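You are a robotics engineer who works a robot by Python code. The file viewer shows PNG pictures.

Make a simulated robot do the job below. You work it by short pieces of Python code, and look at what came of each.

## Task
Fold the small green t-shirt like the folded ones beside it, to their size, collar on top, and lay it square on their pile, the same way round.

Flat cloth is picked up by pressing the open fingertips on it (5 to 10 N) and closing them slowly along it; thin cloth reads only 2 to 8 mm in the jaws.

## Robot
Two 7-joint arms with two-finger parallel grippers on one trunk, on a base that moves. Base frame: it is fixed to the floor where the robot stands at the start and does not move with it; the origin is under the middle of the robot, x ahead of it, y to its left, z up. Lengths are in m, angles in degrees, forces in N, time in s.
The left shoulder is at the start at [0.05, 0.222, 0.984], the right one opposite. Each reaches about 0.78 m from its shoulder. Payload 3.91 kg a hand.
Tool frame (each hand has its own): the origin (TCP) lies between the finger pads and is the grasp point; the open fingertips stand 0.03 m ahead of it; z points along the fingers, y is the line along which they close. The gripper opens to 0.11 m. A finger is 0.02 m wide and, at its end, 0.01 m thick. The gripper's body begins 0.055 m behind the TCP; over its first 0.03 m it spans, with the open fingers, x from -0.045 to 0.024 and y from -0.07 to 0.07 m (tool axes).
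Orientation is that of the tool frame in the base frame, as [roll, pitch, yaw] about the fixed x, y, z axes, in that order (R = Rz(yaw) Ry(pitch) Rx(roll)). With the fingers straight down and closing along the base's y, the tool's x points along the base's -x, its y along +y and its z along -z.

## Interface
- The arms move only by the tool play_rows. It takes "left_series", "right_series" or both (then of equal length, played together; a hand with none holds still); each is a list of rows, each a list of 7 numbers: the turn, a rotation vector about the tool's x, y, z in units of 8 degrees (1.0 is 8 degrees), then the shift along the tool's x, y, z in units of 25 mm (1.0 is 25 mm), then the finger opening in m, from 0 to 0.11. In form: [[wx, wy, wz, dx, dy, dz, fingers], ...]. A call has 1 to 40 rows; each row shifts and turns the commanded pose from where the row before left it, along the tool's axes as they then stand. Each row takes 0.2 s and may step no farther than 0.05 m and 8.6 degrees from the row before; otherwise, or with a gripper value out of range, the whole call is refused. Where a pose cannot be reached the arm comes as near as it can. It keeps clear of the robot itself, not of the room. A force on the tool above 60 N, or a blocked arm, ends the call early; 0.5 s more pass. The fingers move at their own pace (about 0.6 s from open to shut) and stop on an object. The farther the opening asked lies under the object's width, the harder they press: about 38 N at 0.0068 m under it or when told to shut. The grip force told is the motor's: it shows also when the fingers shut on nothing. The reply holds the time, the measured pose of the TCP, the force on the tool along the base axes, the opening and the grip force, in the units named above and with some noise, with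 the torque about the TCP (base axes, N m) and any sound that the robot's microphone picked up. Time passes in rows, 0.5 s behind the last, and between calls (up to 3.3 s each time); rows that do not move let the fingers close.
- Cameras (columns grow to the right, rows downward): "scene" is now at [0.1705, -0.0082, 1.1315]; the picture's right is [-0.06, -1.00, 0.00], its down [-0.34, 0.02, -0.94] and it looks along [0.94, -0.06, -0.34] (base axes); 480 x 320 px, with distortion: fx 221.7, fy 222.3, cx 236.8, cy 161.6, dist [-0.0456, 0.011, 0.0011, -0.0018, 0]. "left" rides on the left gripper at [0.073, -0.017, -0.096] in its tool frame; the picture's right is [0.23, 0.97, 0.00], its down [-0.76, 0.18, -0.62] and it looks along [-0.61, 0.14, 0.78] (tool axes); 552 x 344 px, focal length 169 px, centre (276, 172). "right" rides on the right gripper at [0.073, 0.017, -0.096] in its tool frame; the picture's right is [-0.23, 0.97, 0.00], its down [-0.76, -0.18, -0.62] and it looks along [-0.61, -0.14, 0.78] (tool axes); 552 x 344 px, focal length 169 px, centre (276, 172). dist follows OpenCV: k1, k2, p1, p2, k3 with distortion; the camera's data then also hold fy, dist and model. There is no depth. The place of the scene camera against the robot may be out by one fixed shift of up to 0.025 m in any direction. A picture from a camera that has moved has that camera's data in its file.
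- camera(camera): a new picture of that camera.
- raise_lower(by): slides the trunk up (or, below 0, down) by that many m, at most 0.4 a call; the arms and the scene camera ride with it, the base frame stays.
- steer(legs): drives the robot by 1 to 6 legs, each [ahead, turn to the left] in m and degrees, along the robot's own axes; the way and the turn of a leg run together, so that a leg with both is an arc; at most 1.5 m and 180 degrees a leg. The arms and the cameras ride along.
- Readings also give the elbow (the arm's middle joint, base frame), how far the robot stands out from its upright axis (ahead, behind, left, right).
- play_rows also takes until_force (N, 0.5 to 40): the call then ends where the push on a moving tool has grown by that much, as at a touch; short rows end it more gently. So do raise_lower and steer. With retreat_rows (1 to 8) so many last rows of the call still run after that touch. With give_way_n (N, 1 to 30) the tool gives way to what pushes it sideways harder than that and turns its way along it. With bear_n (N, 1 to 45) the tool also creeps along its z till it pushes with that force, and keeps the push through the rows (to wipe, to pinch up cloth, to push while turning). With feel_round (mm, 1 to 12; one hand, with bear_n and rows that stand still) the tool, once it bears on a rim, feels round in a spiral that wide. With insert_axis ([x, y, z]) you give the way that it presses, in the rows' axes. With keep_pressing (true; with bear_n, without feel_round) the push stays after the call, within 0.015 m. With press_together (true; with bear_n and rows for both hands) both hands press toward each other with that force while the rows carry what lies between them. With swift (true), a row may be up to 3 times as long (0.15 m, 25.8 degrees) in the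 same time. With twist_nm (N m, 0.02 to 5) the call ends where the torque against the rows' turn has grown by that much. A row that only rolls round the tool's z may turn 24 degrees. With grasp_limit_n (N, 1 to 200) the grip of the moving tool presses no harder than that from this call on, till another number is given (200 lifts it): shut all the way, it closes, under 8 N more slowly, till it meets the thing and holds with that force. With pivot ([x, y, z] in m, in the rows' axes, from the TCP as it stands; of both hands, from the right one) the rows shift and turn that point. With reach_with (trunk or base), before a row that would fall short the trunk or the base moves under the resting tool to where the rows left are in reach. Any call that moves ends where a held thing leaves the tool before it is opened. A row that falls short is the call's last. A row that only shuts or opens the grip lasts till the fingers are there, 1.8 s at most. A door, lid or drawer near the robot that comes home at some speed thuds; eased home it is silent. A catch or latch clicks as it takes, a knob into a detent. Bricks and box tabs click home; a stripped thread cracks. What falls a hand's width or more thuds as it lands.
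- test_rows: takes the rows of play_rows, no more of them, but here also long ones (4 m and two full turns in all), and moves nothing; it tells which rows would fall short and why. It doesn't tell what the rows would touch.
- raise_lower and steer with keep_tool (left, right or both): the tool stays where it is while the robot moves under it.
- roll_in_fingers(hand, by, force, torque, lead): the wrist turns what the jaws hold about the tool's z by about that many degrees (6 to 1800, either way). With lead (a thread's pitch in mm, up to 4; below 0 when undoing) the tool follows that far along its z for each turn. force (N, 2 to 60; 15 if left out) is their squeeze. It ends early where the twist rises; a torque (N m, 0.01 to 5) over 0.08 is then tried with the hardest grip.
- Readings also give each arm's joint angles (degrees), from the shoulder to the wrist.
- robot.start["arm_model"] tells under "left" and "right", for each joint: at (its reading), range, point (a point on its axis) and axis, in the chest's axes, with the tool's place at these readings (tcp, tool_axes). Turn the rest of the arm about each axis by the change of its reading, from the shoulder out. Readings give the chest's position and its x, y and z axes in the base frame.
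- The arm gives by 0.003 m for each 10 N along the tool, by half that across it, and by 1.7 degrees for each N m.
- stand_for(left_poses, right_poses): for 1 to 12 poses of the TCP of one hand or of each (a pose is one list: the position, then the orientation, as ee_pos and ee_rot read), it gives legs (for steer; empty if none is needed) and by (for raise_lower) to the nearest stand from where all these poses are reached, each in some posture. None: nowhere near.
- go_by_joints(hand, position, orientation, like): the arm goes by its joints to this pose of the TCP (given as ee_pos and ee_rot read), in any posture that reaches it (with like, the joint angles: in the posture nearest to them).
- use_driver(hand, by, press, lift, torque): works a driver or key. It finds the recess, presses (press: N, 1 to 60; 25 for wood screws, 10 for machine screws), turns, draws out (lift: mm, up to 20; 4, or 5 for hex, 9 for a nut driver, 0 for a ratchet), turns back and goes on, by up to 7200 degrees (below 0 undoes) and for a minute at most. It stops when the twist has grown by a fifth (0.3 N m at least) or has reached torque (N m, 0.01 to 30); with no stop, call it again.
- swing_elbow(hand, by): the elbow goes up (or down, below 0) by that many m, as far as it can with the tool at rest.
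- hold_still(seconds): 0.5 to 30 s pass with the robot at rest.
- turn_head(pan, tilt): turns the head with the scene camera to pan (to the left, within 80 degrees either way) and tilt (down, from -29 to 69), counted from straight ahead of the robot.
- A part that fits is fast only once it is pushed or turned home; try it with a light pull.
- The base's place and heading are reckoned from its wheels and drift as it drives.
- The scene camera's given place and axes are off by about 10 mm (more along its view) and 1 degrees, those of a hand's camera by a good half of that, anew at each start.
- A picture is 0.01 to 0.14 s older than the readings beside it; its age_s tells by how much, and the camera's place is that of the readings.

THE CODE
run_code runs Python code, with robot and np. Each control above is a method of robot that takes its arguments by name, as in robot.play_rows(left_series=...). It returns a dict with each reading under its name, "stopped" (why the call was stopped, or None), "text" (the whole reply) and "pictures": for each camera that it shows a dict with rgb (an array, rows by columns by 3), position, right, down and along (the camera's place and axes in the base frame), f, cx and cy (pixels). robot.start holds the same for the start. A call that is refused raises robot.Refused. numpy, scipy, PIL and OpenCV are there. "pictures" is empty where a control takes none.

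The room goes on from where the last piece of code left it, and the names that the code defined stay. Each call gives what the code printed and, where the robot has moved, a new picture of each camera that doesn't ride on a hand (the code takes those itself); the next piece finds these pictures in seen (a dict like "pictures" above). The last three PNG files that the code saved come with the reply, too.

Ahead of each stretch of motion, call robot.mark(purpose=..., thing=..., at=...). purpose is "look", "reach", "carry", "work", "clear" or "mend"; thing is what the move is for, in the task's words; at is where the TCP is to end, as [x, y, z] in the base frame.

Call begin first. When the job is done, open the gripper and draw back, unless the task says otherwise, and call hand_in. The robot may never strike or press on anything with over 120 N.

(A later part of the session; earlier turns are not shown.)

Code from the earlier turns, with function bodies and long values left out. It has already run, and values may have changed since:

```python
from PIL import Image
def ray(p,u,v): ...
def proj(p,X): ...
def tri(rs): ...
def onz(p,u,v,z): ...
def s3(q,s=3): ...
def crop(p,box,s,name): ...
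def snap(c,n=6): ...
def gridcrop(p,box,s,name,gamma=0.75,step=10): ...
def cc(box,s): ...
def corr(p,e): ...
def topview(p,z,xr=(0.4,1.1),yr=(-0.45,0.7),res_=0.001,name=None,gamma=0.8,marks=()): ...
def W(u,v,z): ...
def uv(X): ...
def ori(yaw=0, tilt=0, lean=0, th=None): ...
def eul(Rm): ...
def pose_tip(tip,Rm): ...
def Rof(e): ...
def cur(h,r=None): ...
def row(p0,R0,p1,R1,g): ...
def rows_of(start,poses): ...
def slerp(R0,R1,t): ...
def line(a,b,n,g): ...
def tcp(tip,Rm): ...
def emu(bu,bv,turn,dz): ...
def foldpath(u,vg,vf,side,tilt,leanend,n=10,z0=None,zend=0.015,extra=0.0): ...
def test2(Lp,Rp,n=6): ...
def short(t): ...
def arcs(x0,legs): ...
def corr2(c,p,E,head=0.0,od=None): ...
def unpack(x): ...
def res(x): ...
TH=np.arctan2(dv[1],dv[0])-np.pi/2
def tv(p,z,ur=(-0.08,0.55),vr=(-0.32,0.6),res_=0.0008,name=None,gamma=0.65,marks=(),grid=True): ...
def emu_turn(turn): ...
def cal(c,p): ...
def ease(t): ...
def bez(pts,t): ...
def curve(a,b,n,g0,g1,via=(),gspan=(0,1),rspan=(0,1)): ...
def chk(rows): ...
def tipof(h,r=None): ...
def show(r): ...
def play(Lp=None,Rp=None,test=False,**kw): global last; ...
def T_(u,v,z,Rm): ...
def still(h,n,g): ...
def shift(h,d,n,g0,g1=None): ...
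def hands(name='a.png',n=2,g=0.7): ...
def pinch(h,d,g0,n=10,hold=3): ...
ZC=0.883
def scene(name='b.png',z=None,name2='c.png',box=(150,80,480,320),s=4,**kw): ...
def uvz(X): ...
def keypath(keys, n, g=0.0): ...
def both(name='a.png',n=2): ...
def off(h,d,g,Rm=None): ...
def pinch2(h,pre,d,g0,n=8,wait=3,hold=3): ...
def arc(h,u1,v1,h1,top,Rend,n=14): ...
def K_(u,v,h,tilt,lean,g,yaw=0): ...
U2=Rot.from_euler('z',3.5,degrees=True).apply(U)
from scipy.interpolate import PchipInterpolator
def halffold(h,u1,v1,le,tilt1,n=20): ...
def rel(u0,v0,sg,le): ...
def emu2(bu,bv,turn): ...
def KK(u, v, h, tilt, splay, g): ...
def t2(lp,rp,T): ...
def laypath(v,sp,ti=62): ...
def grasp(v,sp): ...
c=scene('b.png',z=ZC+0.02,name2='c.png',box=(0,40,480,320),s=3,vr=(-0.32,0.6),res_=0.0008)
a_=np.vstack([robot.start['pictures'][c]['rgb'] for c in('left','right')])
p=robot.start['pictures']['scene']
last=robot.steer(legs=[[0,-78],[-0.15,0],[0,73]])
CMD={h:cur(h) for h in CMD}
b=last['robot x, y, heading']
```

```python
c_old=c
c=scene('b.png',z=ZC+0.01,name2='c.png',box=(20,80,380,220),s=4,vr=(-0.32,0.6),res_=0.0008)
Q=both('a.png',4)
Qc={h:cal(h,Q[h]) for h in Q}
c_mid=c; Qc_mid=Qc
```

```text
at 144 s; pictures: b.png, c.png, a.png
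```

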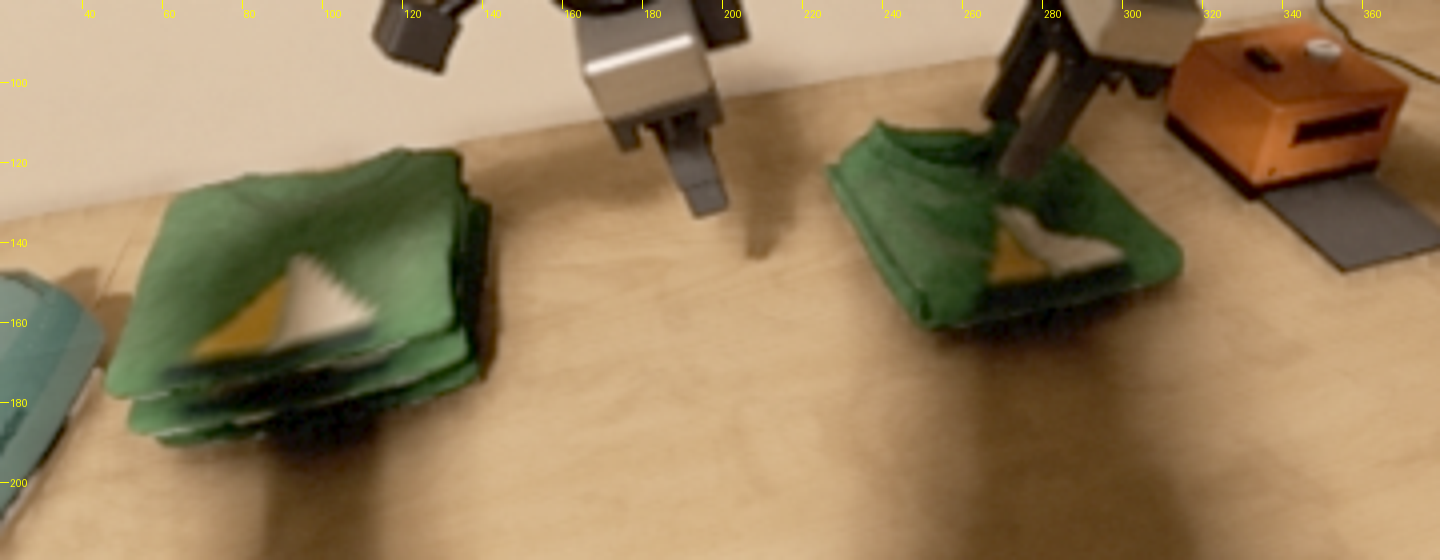

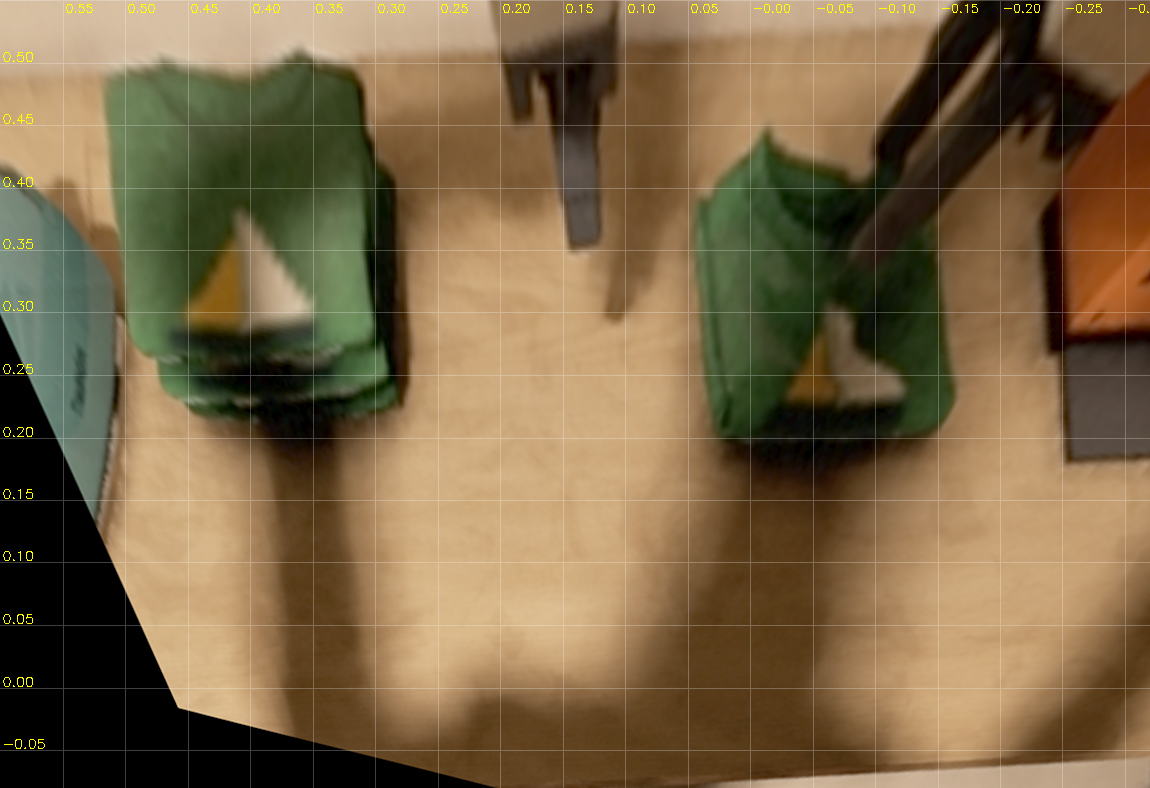

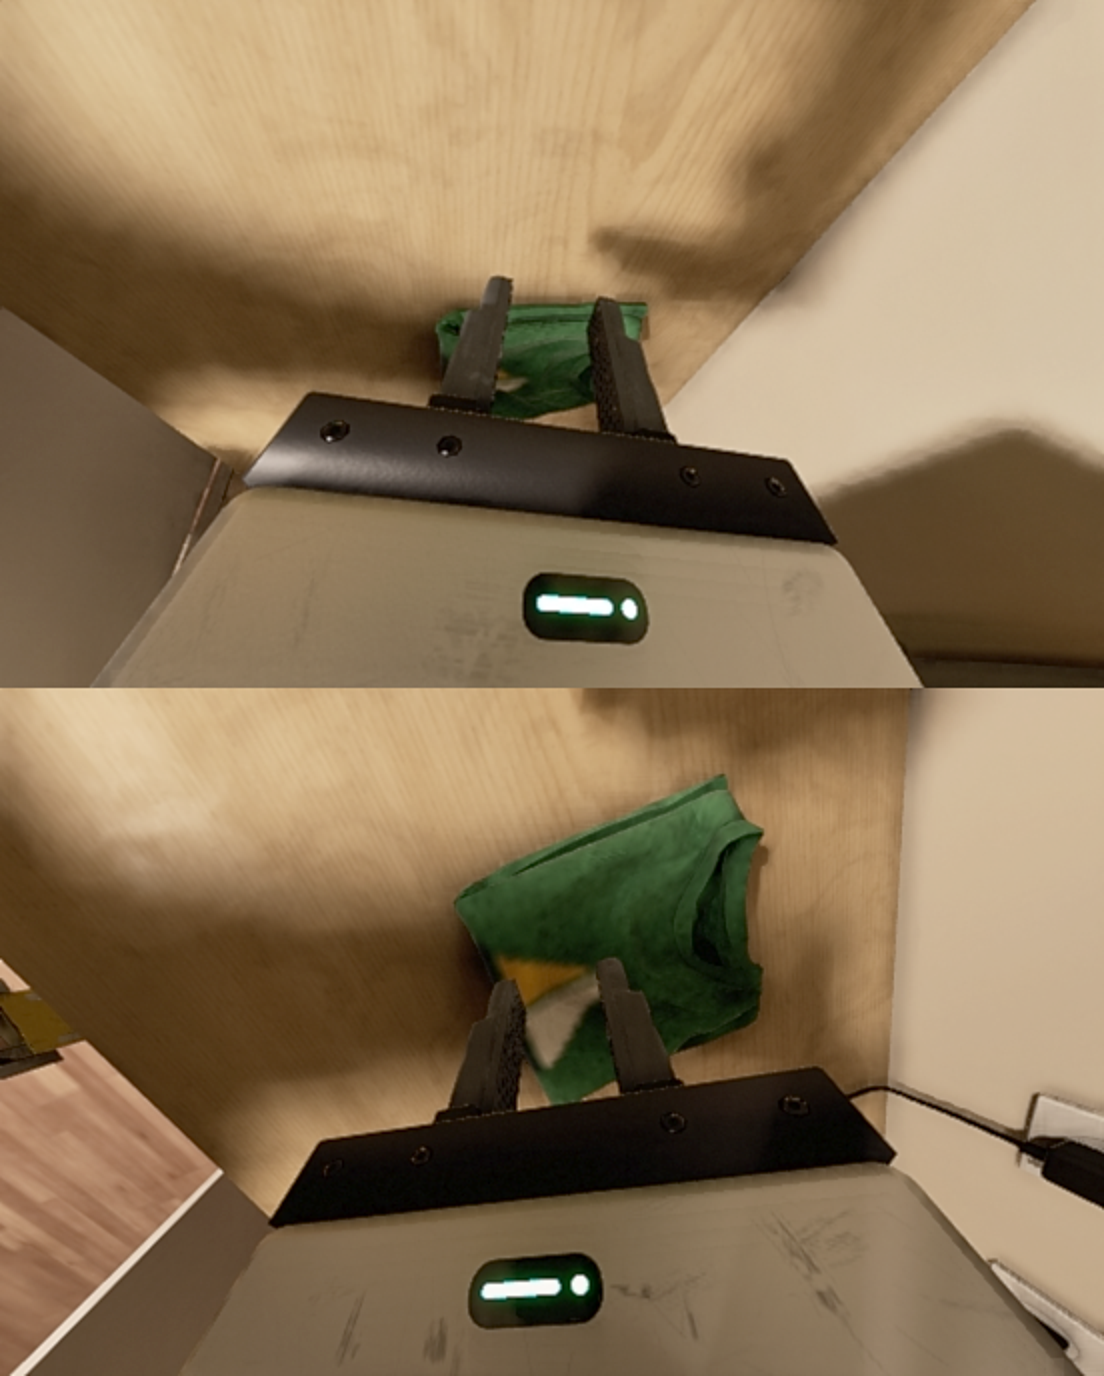

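```python
a1=tv(c_old,0.883,ur=(0.1,0.55),vr=(-0.45,0.1),res_=0.0008); a2=tv(c_mid,0.883,ur=(0.1,0.55),vr=(-0.45,0.1),res_=0.0008)
Image.fromarray(np.hstack([a1,a2])).save('b.png')
a1=tv(Qc['right'],0.895,ur=(0.15,0.47),vr=(-0.2,0.1),res_=0.0005); a2=tv(Qc['left'],0.895,ur=(0.15,0.47),vr=(-0.2,0.1),res_=0.0005)
Image.fromarray(np.hstack([a1,a2])).save('c.png')
# fold corners by triangulation
f=cc((20,80,380,220),4)
print('near-left',[uvz(x) if i==0 else x for i,x in enumerate(tri([ray(c_mid,*f(928,322)),ray(Qc['right'],*s3((457,902-688),2)),ray(Qc['left'],*s3((437,325),2))]))])
print('far-left hem',[uvz(x) if i==0 else x for i,x in enumerate(tri([ray(c_mid,*f(828,170)),ray(Qc['right'],*s3((722,776-688),2)),ray(Qc['left'],*s3((647,305),2))]))])
print('left collar tip',[uvz(x) if i==0 else x for i,x in enumerate(tri([ray(c_mid,*f(880,121)),ray(Qc['right'],*s3((764,831-688),2))]))])
```

```text
near-left [array([0.197, 0.022, 0.901]), [0.0015, 0.0013, 0.0009]]
far-left hem [array([0.393, 0.042, 0.889]), [0.0021, 0.0017, 0.0005]]
left collar tip [array([0.39 , 0.002, 0.926]), [0.0021, 0.0021]]
at 144 s; pictures: b.png, c.png
```

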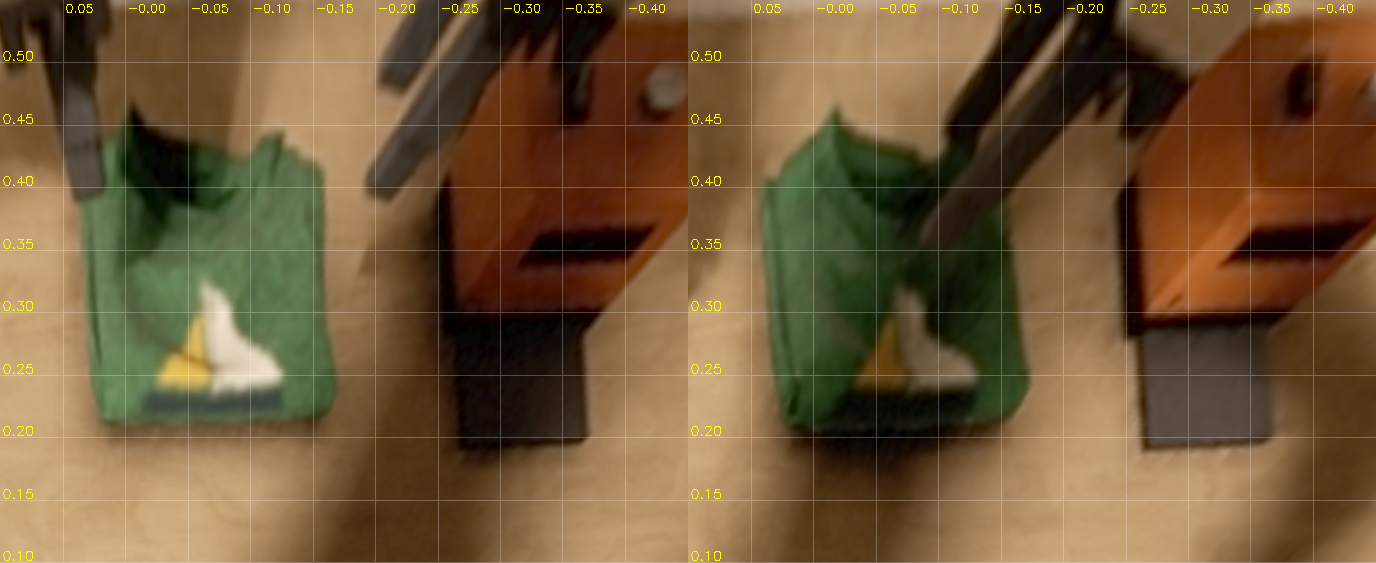

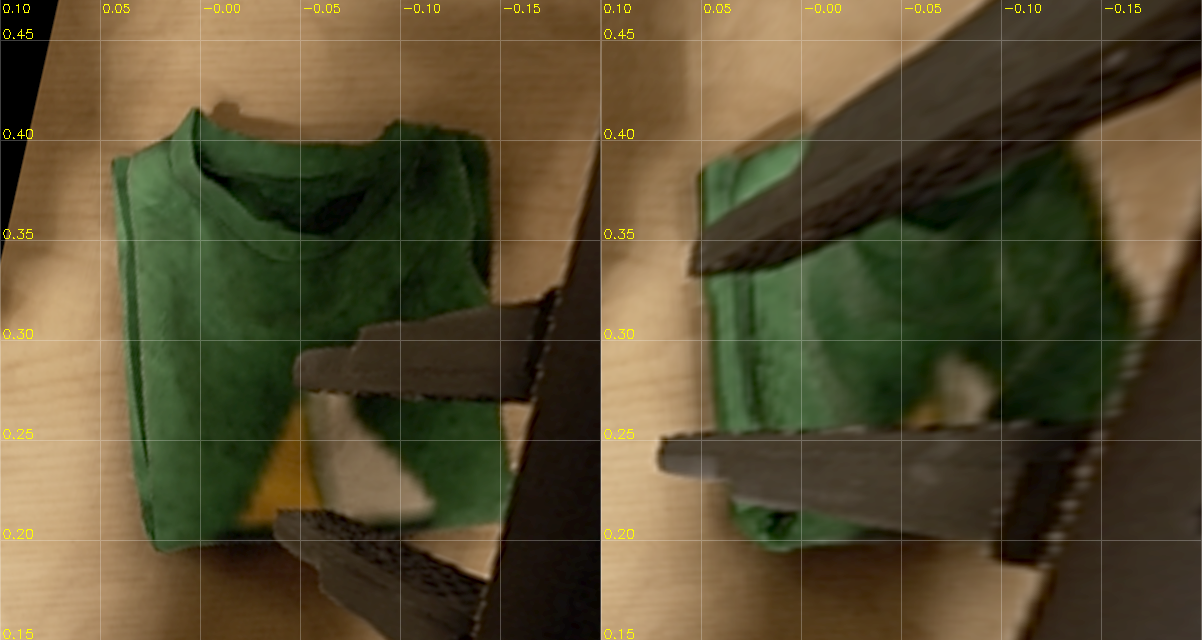

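```python
b=last['robot x, y, heading']; print('heading rel U',b[2]-np.degrees(TH))
for spl,spr in((-10,16),(-8,12),(-5,10),(-10,10)):
    lp=[KK(0.209,-0.006,0.06,5,spl,0),KK(0.209,-0.006,0.0,5,spl,0),KK(0.23,-0.005,0.0,5,spl,0),KK(0.28,0,0.12,20,spl,0),KK(0.33,0.002,0.27,45,spl,0),KK(0.31,0.002,0.30,55,spl,0)]
    rp=[KK(0.217,-0.128,0.06,5,spr,0),KK(0.217,-0.128,0.0,5,spr,0),KK(0.238,-0.127,0.0,5,spr,0),KK(0.288,-0.122,0.12,20,spr,0),KK(0.338,-0.12,0.27,45,spr,0),KK(0.318,-0.12,0.30,55,spr,0)]
    print(spl,spr,t2(lp,rp,lambda x:x))
    for turn in(3,6,9,12):
        print('  ',turn,t2(laypath(0.432,spl),laypath(0.310,spr),emu_turn(turn)))
```

```text
heading rel U -8.734648761741196
-10 16 every row is in reach
   3 [('right', '8, 9', 'the arm is stretched', '0.021', '0.0')]
   6 [('right', '8', 'the arm is stretched', '0.008', '0.0')]
   9 every row is in reach
   12 every row is in reach
-8 12 every row is in reach
   3 [('right', '8, 9', 'joint 2 at its end (1 is at the shoulder)', '0.025', '0.0')]
   6 [('right', '8', 'the arm is stretched', '0.014', '0.0')]
   9 every row is in reach
   12 every row is in reach
-5 10 every row is in reach
   3 [('right', '8, 9', 'joint 2 at its end (1 is at the shoulder)', '0.028', '0.0')]
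   6 [('right', '8', 'the arm is stretched', '0.015', '0.0')]
   9 [('right', '8', 'the arm is stretched', '0.003', '0.0')]
   12 every row is in reach
-10 10 every row is in reach
   3 [('right', '8, 9', 'joint 2 at its end (1 is at the shoulder)', '0.028', '0.0')]
   6 [('right', '8', 'the arm is stretched', '0.015', '0.0')]
   9 [('right', '8', 'the arm is stretched', '0.003', '0.0')]
   12 every row is in reach
at 144 s; pictures: scene
```

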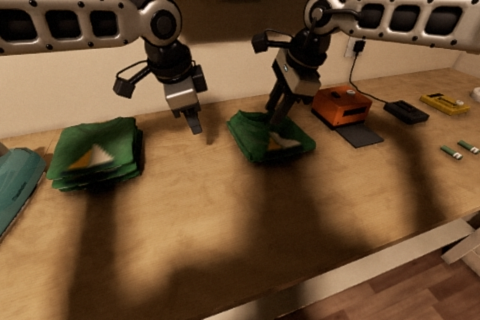

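```python
SL,SR=-9,14
g0=0.042
gl=KK(0.209,-0.006,0.036,5,SL,g0); gr=KK(0.217,-0.128,0.036,5,SR,g0)
robot.mark(purpose='reach',thing='fold edge of the green t-shirt',at=[float(x) for x in gl[0]])
Lp=curve(CMD['left'],gl[:2],9,0.037,g0,via=[gl[0]+np.array([0,0,0.07])])
Rp=curve(CMD['right'],gr[:2],9,0.035,g0,via=[gr[0]+np.array([0,0,0.07])])
if play(Lp,Rp):
    Q=hands('a.png',3); Qc={h:cal(h,Q[h]) for h in Q}
    mk=[tipof(h)[:2]+s*0.021*np.array([np.cos(np.radians(3.5)),np.sin(np.radians(3.5))]) for h in('left','right') for s in(-1,1)]
    a1=tv(Qc['left'],0.897,ur=(0.15,0.47),vr=(-0.2,0.1),res_=0.0005,marks=mk); a2=tv(Qc['right'],0.897,ur=(0.15,0.47),vr=(-0.2,0.1),res_=0.0005,marks=mk)
    Image.fromarray(np.hstack([a1,a2])).save('c.png')
```

```text
t 146.5 stopped None
left tip uvz [ 0.2088 -0.0057  0.9191] F [-0.9, -0.6, 0.2] gap 0.0428 grip 0.1 elbow [0.03 0.27 1.17] q [92.2, -9.5, -103.1, 44.6, 100.4, -71.9, -25.3]
right tip uvz [ 0.2169 -0.1279  0.919 ] F [1.6, 0.2, 1.1] gap 0.0403 grip 0.2 elbow [-0.08 -0.25  1.17] q [91.7, 34.3, -100.7, 60.4, -70.9, 74.6, -79.7]
["left joints allow a turn about the tool's z of: [140.0, -200.0]", "right joints allow a turn about the tool's z of: [260.0, -90.0]"]
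at 147 s; pictures: scene, a.png, c.png
```

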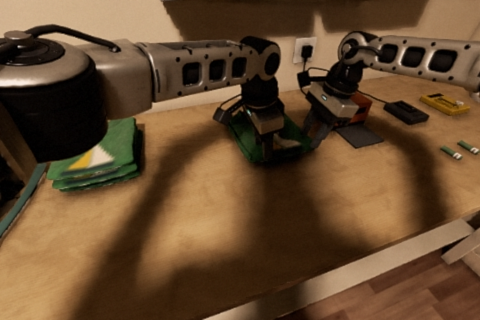

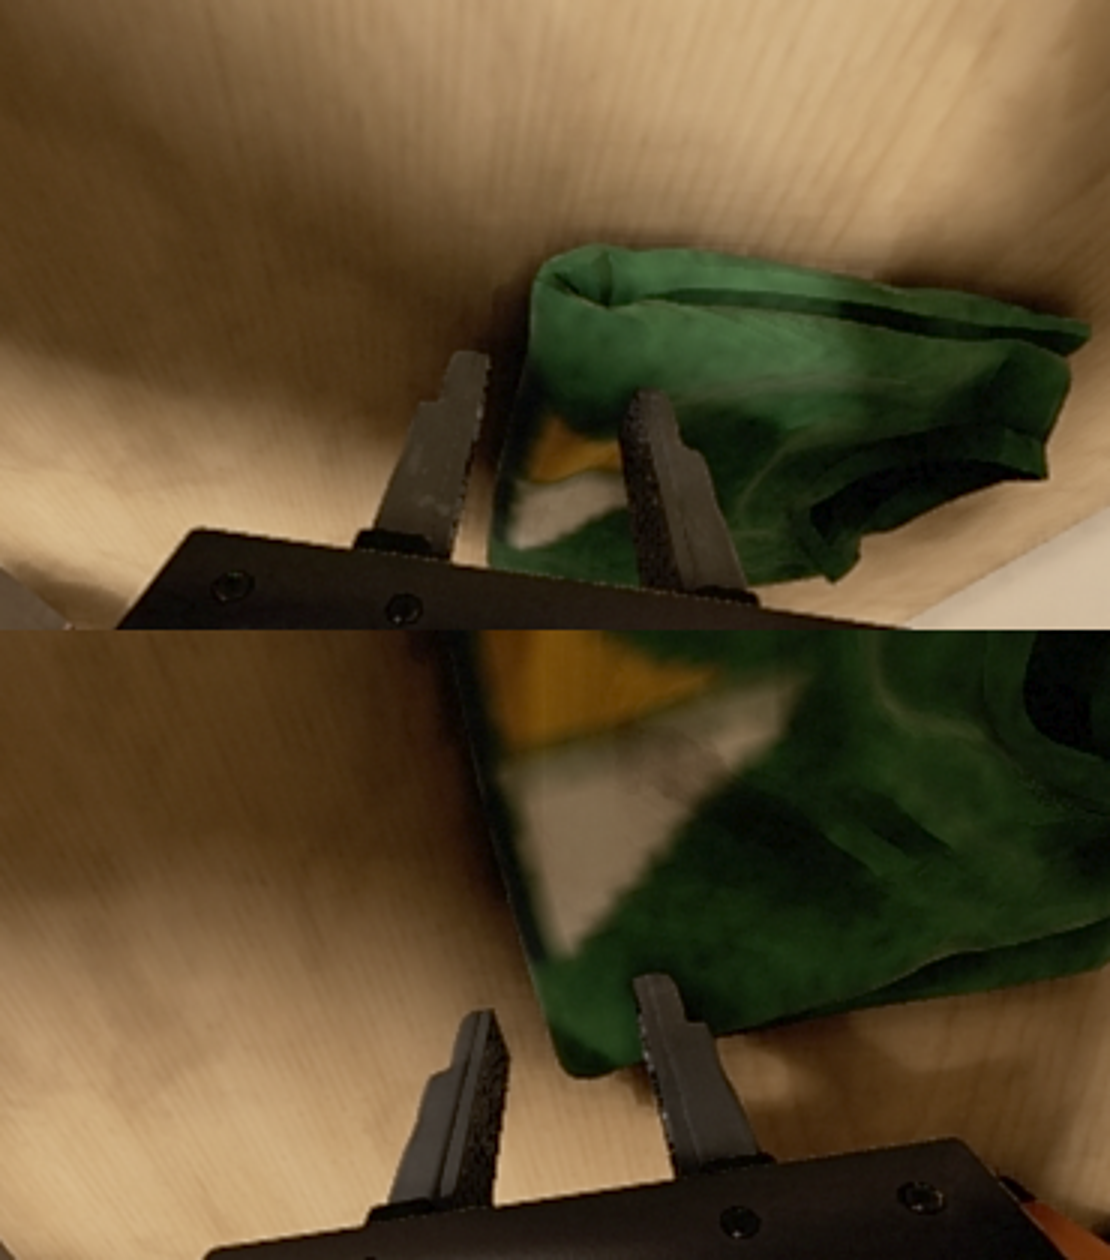

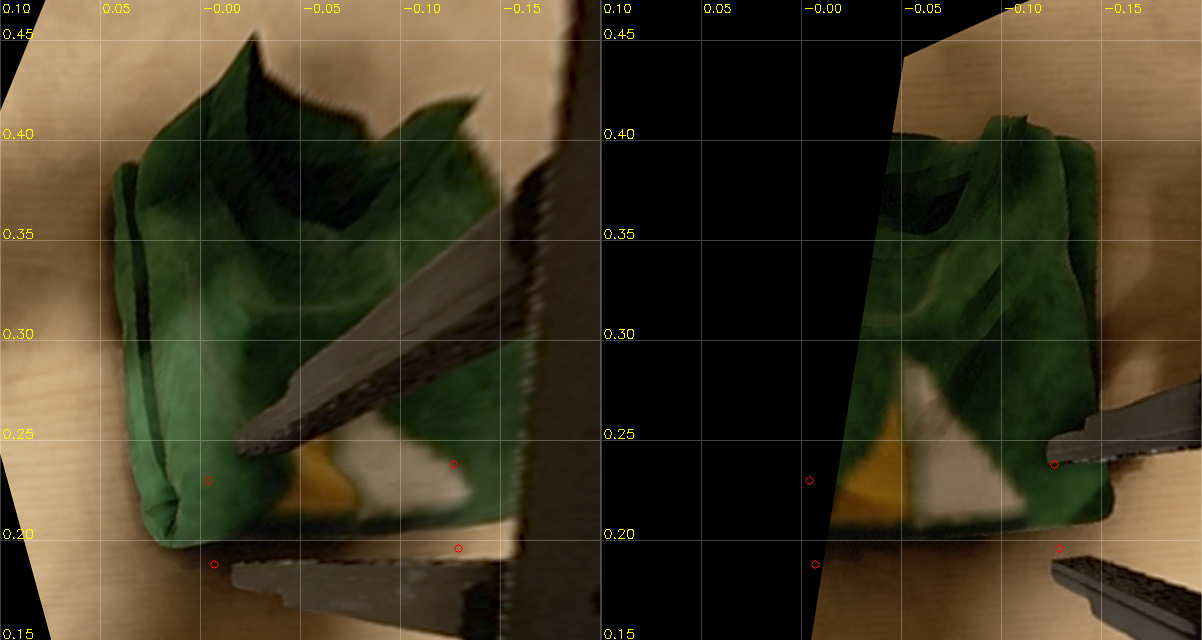

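```python
gl2=KK(0.209,-0.005,0.008,5,SL,g0); gr2=KK(0.217,-0.128,0.008,5,SR,g0)
robot.mark(purpose='reach',thing='fold edge of the green t-shirt',at=[float(x) for x in gl2[0]])
if play(curve(CMD['left'],gl2[:2],4,g0,g0),curve(CMD['right'],gr2[:2],4,g0,g0)):
    Q=hands('b.png',2)
    d=U2*0.016
    play(pinch2('left',[0,0,-0.001],d,g0,n=9,wait=3),pinch2('right',[0,0,-0.001],d,g0,n=9,wait=3),bear_n=6)
    Q=hands('a.png',3)
```

```text
t 147.6 stopped None
left tip uvz [ 0.2087 -0.0048  0.8913] F [-0.6, -2.4, 0.2] gap 0.0428 grip 0.0 elbow [0.03 0.27 1.16] q [89.1, -9.7, -103.8, 43.8, 98.6, -69.6, -25.5]
right tip uvz [ 0.217  -0.1278  0.8916] F [0.9, 0.6, 1.2] gap 0.0403 grip 0.0 elbow [-0.08 -0.24  1.16] q [88.8, 33.7, -100.9, 59.3, -71.7, 71.9, -80.7]
["left joints allow a turn about the tool's z of: [140.0, -200.0]", "right joints allow a turn about the tool's z of: [260.0, -90.0]"]
t 151.8 stopped None
left tip uvz [ 0.2243 -0.0062  0.8887] F [-2.3, -1.5, 6.5] gap 0.0068 grip 24.7 elbow [0.03 0.25 1.15] q [87.2, -13.4, -102.5, 34.0, 98.6, -70.6, -31.3]
right tip uvz [ 0.2321 -0.124   0.8902] F [-0.7, 1.1, 6.7] gap 0.0068 grip 24.9 elbow [-0.06 -0.23  1.15] q [87.7, 29.6, -100.1, 52.2, -70.9, 73.0, -83.7]
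["left joints allow a turn about the tool's z of: [140.0, -200.0]", "right joints allow a turn about the tool's z of: [260.0, -90.0]"]
at 152 s; pictures: scene, b.png, a.png
```

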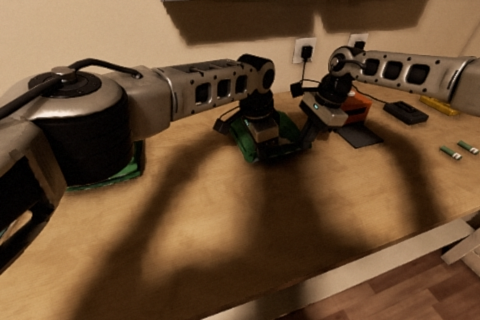

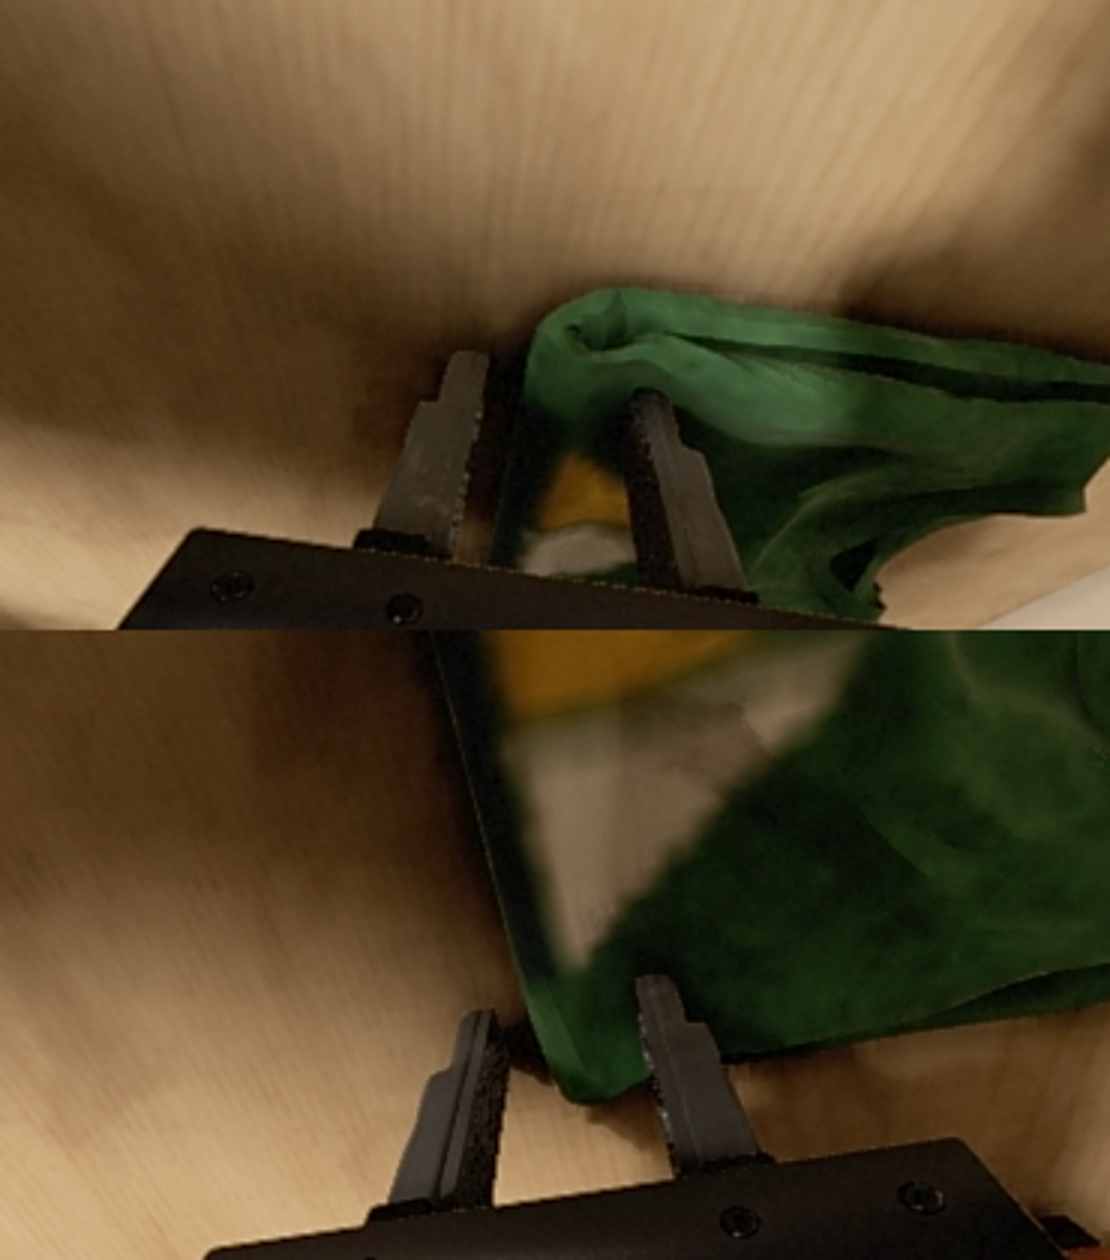

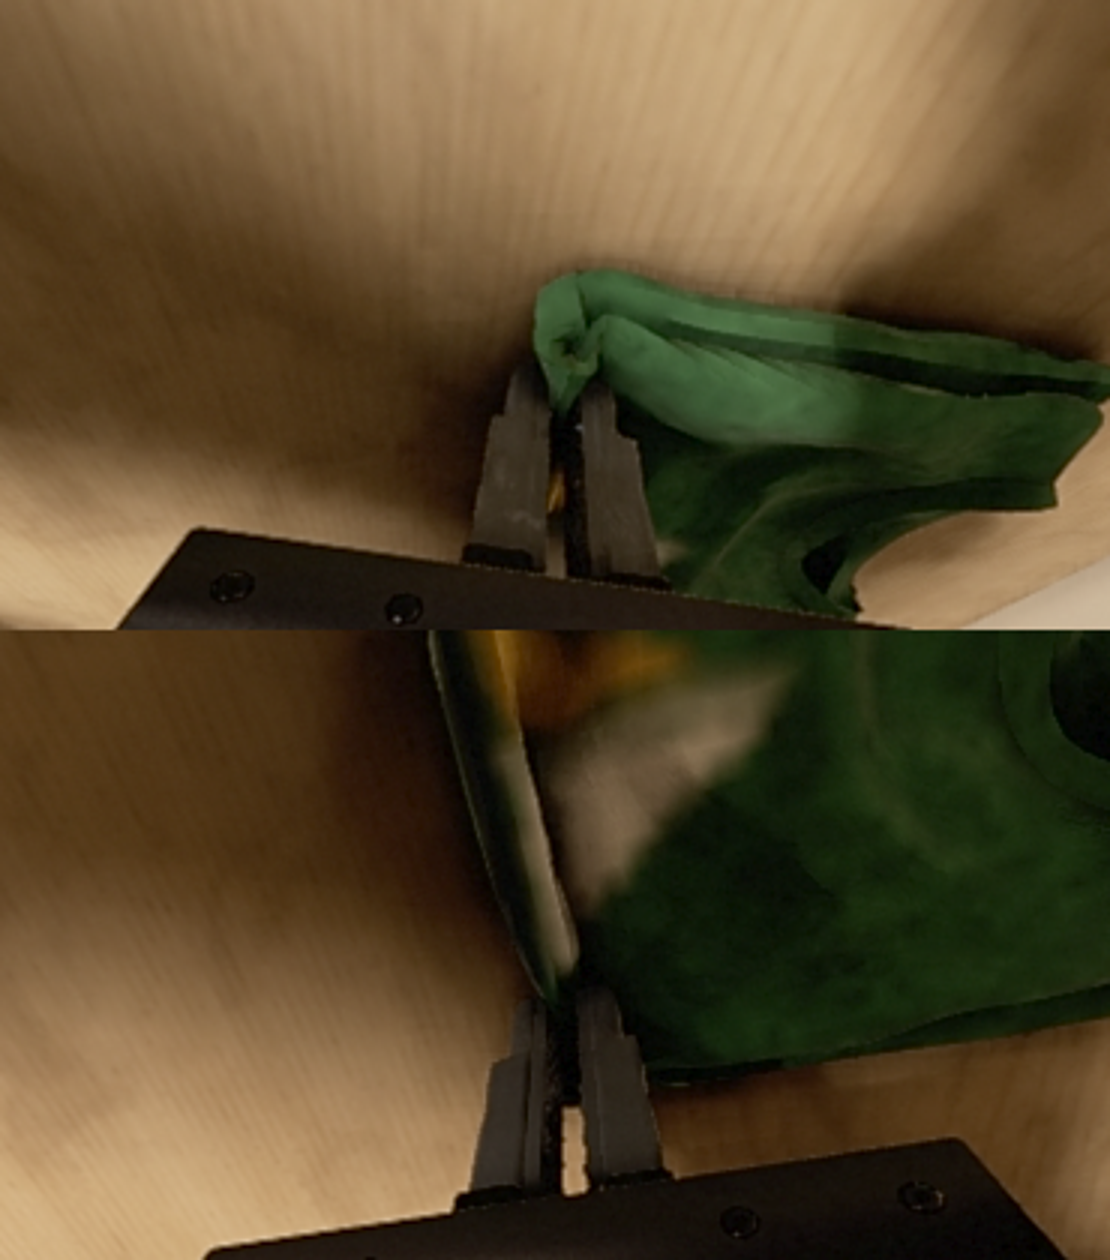

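```python
def keypath(keys,n,g=0.0,ez=True):
    # keys: rows of (u,v,h,tilt,splay)
    keys=np.array(keys,float); s=np.r_[0,np.cumsum(np.linalg.norm(np.diff(keys[:,:3],axis=0),axis=1)+0.0005*np.abs(np.diff(keys[:,3])))]; s/=s[-1]
    f=PchipInterpolator(s,keys); t=np.arange(1,n+1)/n
    return [KK(*f(ease(x) if ez else x),g) for x in t]
tl=tipof('left'); tr=tipof('right')
kl=[(tl[0],tl[1],tl[2]-ZC,5,SL),(0.228,-0.006,0.04,8,SL),(0.255,-0.004,0.13,22,SL),(0.29,-0.002,0.22,40,SL),(0.30,-0.001,0.29,50,SL)]
kr=[(tr[0],tr[1],tr[2]-ZC,5,SR),(0.2355,-0.124,0.04,8,SR),(0.2625,-0.1225,0.13,22,SR),(0.2975,-0.1205,0.22,40,SR),(0.3075,-0.1195,0.29,50,SR)]
Lp=keypath(kl,16); Rp=keypath(kr,16)
robot.mark(purpose='carry',thing='folded green t-shirt',at=[float(x) for x in Lp[-1][0]])
if play(Lp,Rp):
    c=scene('b.png',name2=None,box=(120,0,400,200),s=4); Q=both('a.png')
```

```text
t 155.6 stopped None
left tip uvz [ 3.0300e-01 -7.0000e-04  1.1687e+00] F [-2.2, -0.4, -1.6] gap 0.0065 grip 22.3 elbow [0.01 0.28 1.29] q [117.8, -8.2, -106.7, 53.7, 78.6, -67.2, -14.9]
right tip uvz [ 0.3091 -0.1202  1.1697] F [-0.6, 2.1, 0.5] gap 0.0054 grip 38.4 elbow [-0.11 -0.27  1.23] q [107.4, 41.8, -90.6, 72.4, -82.3, 53.3, -76.7]
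["left joints allow a turn about the tool's z of: [150.0, -190.0]", "right joints allow a turn about the tool's z of: [250.0, -90.0]"]
at 157 s; pictures: scene, b.png, a.png
```

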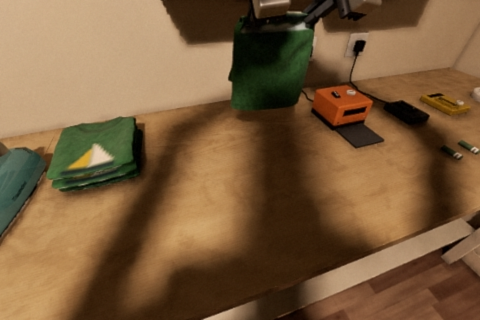

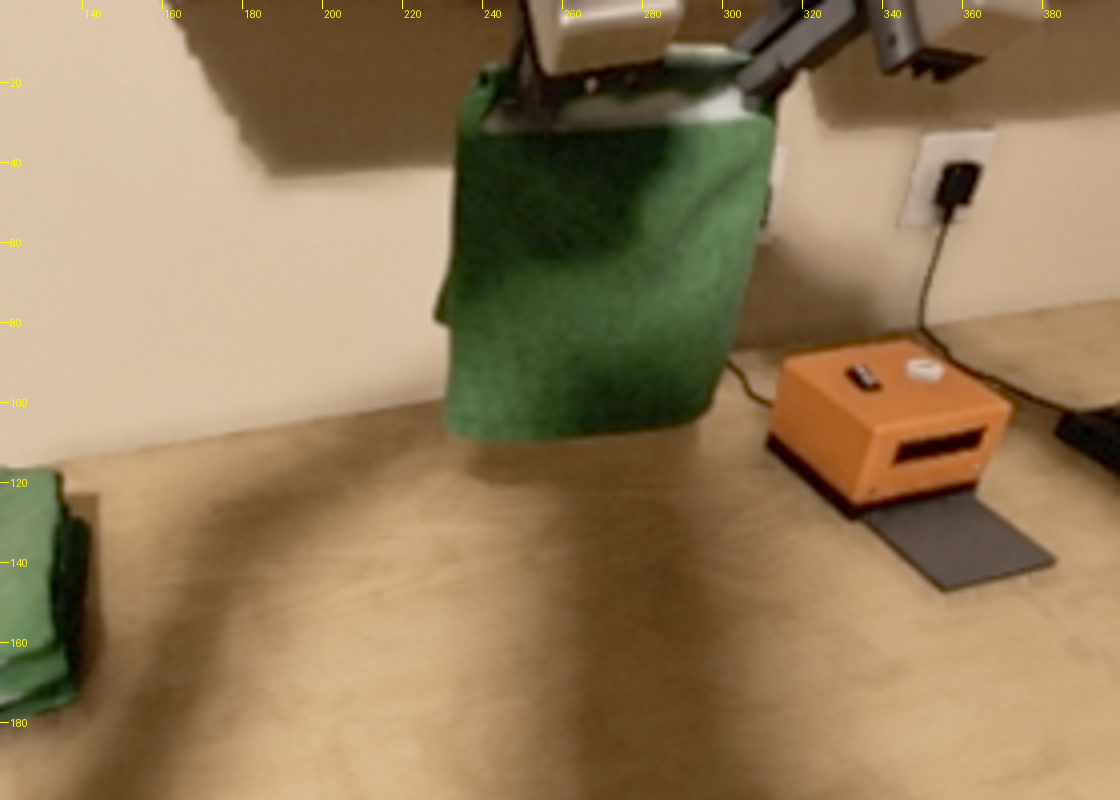

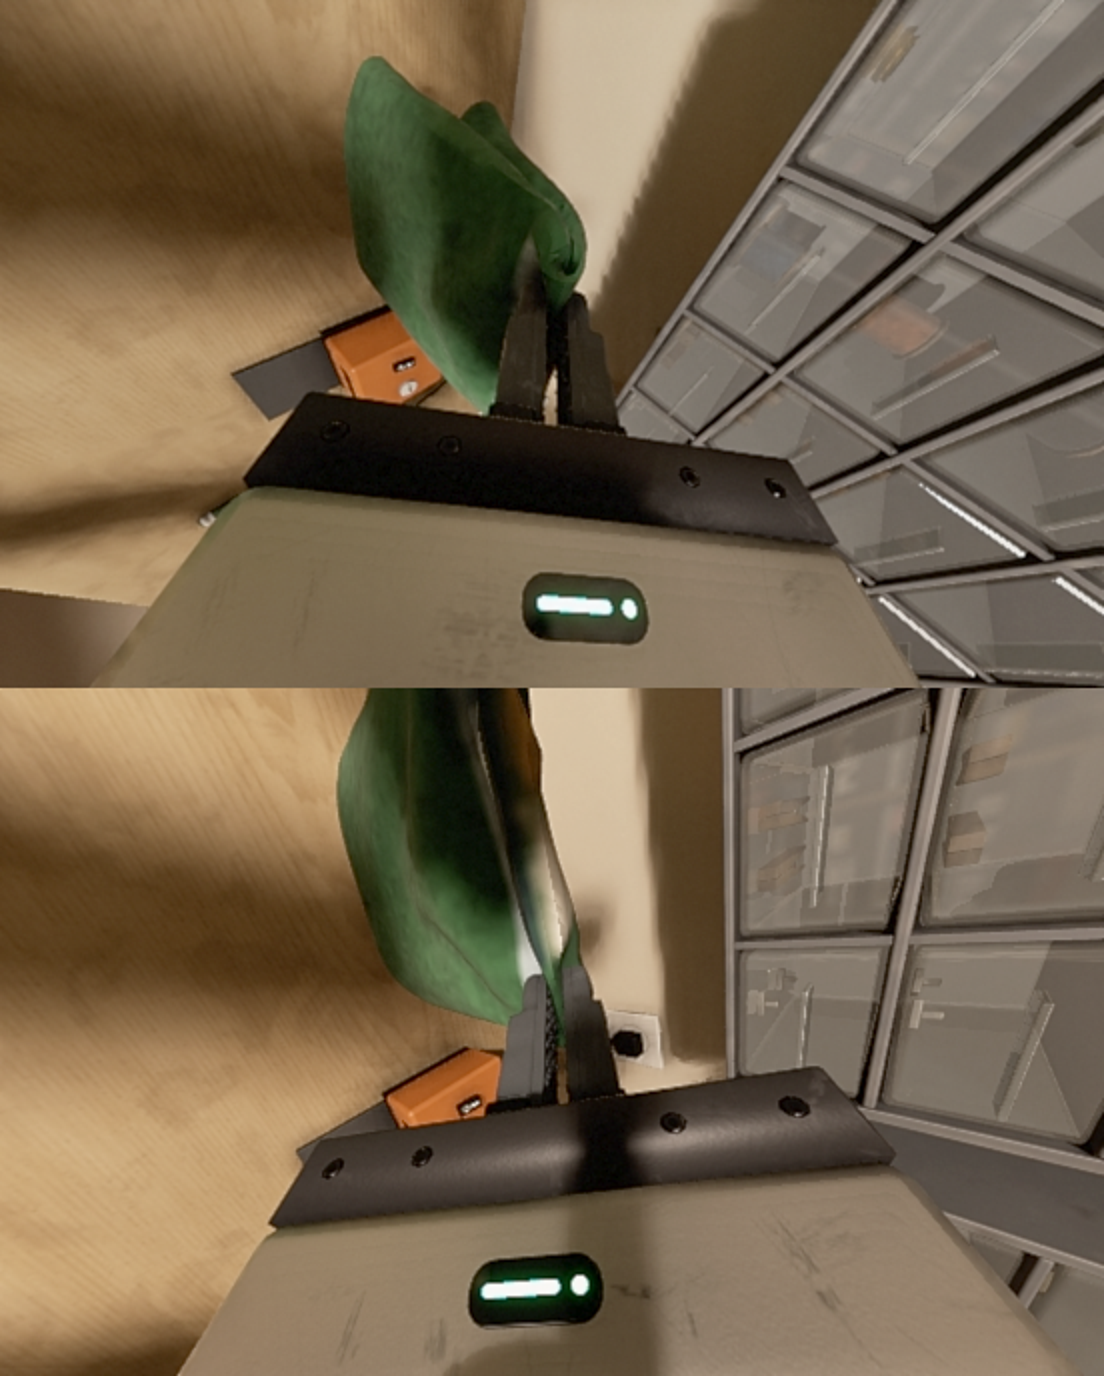

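```python
f=cc((120,0,400,200),4); Qc={h:cal(h,Q[h]) for h in Q}
X,e=tri([ray(c,*f(448,432)),ray(Qc['left'],*s3((372,58),2))]); print('hem corner',uvz(X),e)
X,e=tri([ray(c,*f(436,320)),ray(Qc['left'],*s3((482,103),2))]); print('shoulder corner',uvz(X),e)
robot.mark(purpose='carry',thing='folded green t-shirt',at=[float(x) for x in W(0.30,0.23,1.19)])
last=robot.steer(legs=[[0,20.5]])
CMD={h:cur(h) for h in CMD}
show(last); b=last['robot x, y, heading']; print(b,uv(np.array([b[0],b[1],0])),b[2]-np.degrees(TH))
c=scene('b.png',z=0.935,name2='c.png',box=(80,0,380,220),s=4,ur=(0.1,0.55),vr=(0.1,0.62),res_=0.0005); Q=both('a.png',4); Qc={h:cal(h,Q[h]) for h in Q}
```

```text
hem corner [0.336 0.037 0.966] [0.0002, 0.0002]
shoulder corner [0.38  0.032 1.022] [0.0004, 0.0004]
t 158.4 stopped None
left tip uvz [0.3226 0.229  1.1681] F [-1.8, -1.5, -1.6] gap 0.0065 grip 22.4 elbow [-0.05  0.39  1.29] q [117.6, -8.3, -106.6, 53.6, 78.5, -67.2, -15.0]
right tip uvz [0.3697 0.1202 1.1694] F [-2.1, 0.0, -0.9] gap 0.0054 grip 37.8 elbow [ 0.03 -0.17  1.23] q [107.4, 41.9, -90.6, 72.6, -82.4, 53.2, -76.5]
[0.1947, 0.1168, 20.3] [-0.32612867  0.16881365] 12.065351238258804
at 160 s; pictures: scene, b.png, c.png, a.png
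```

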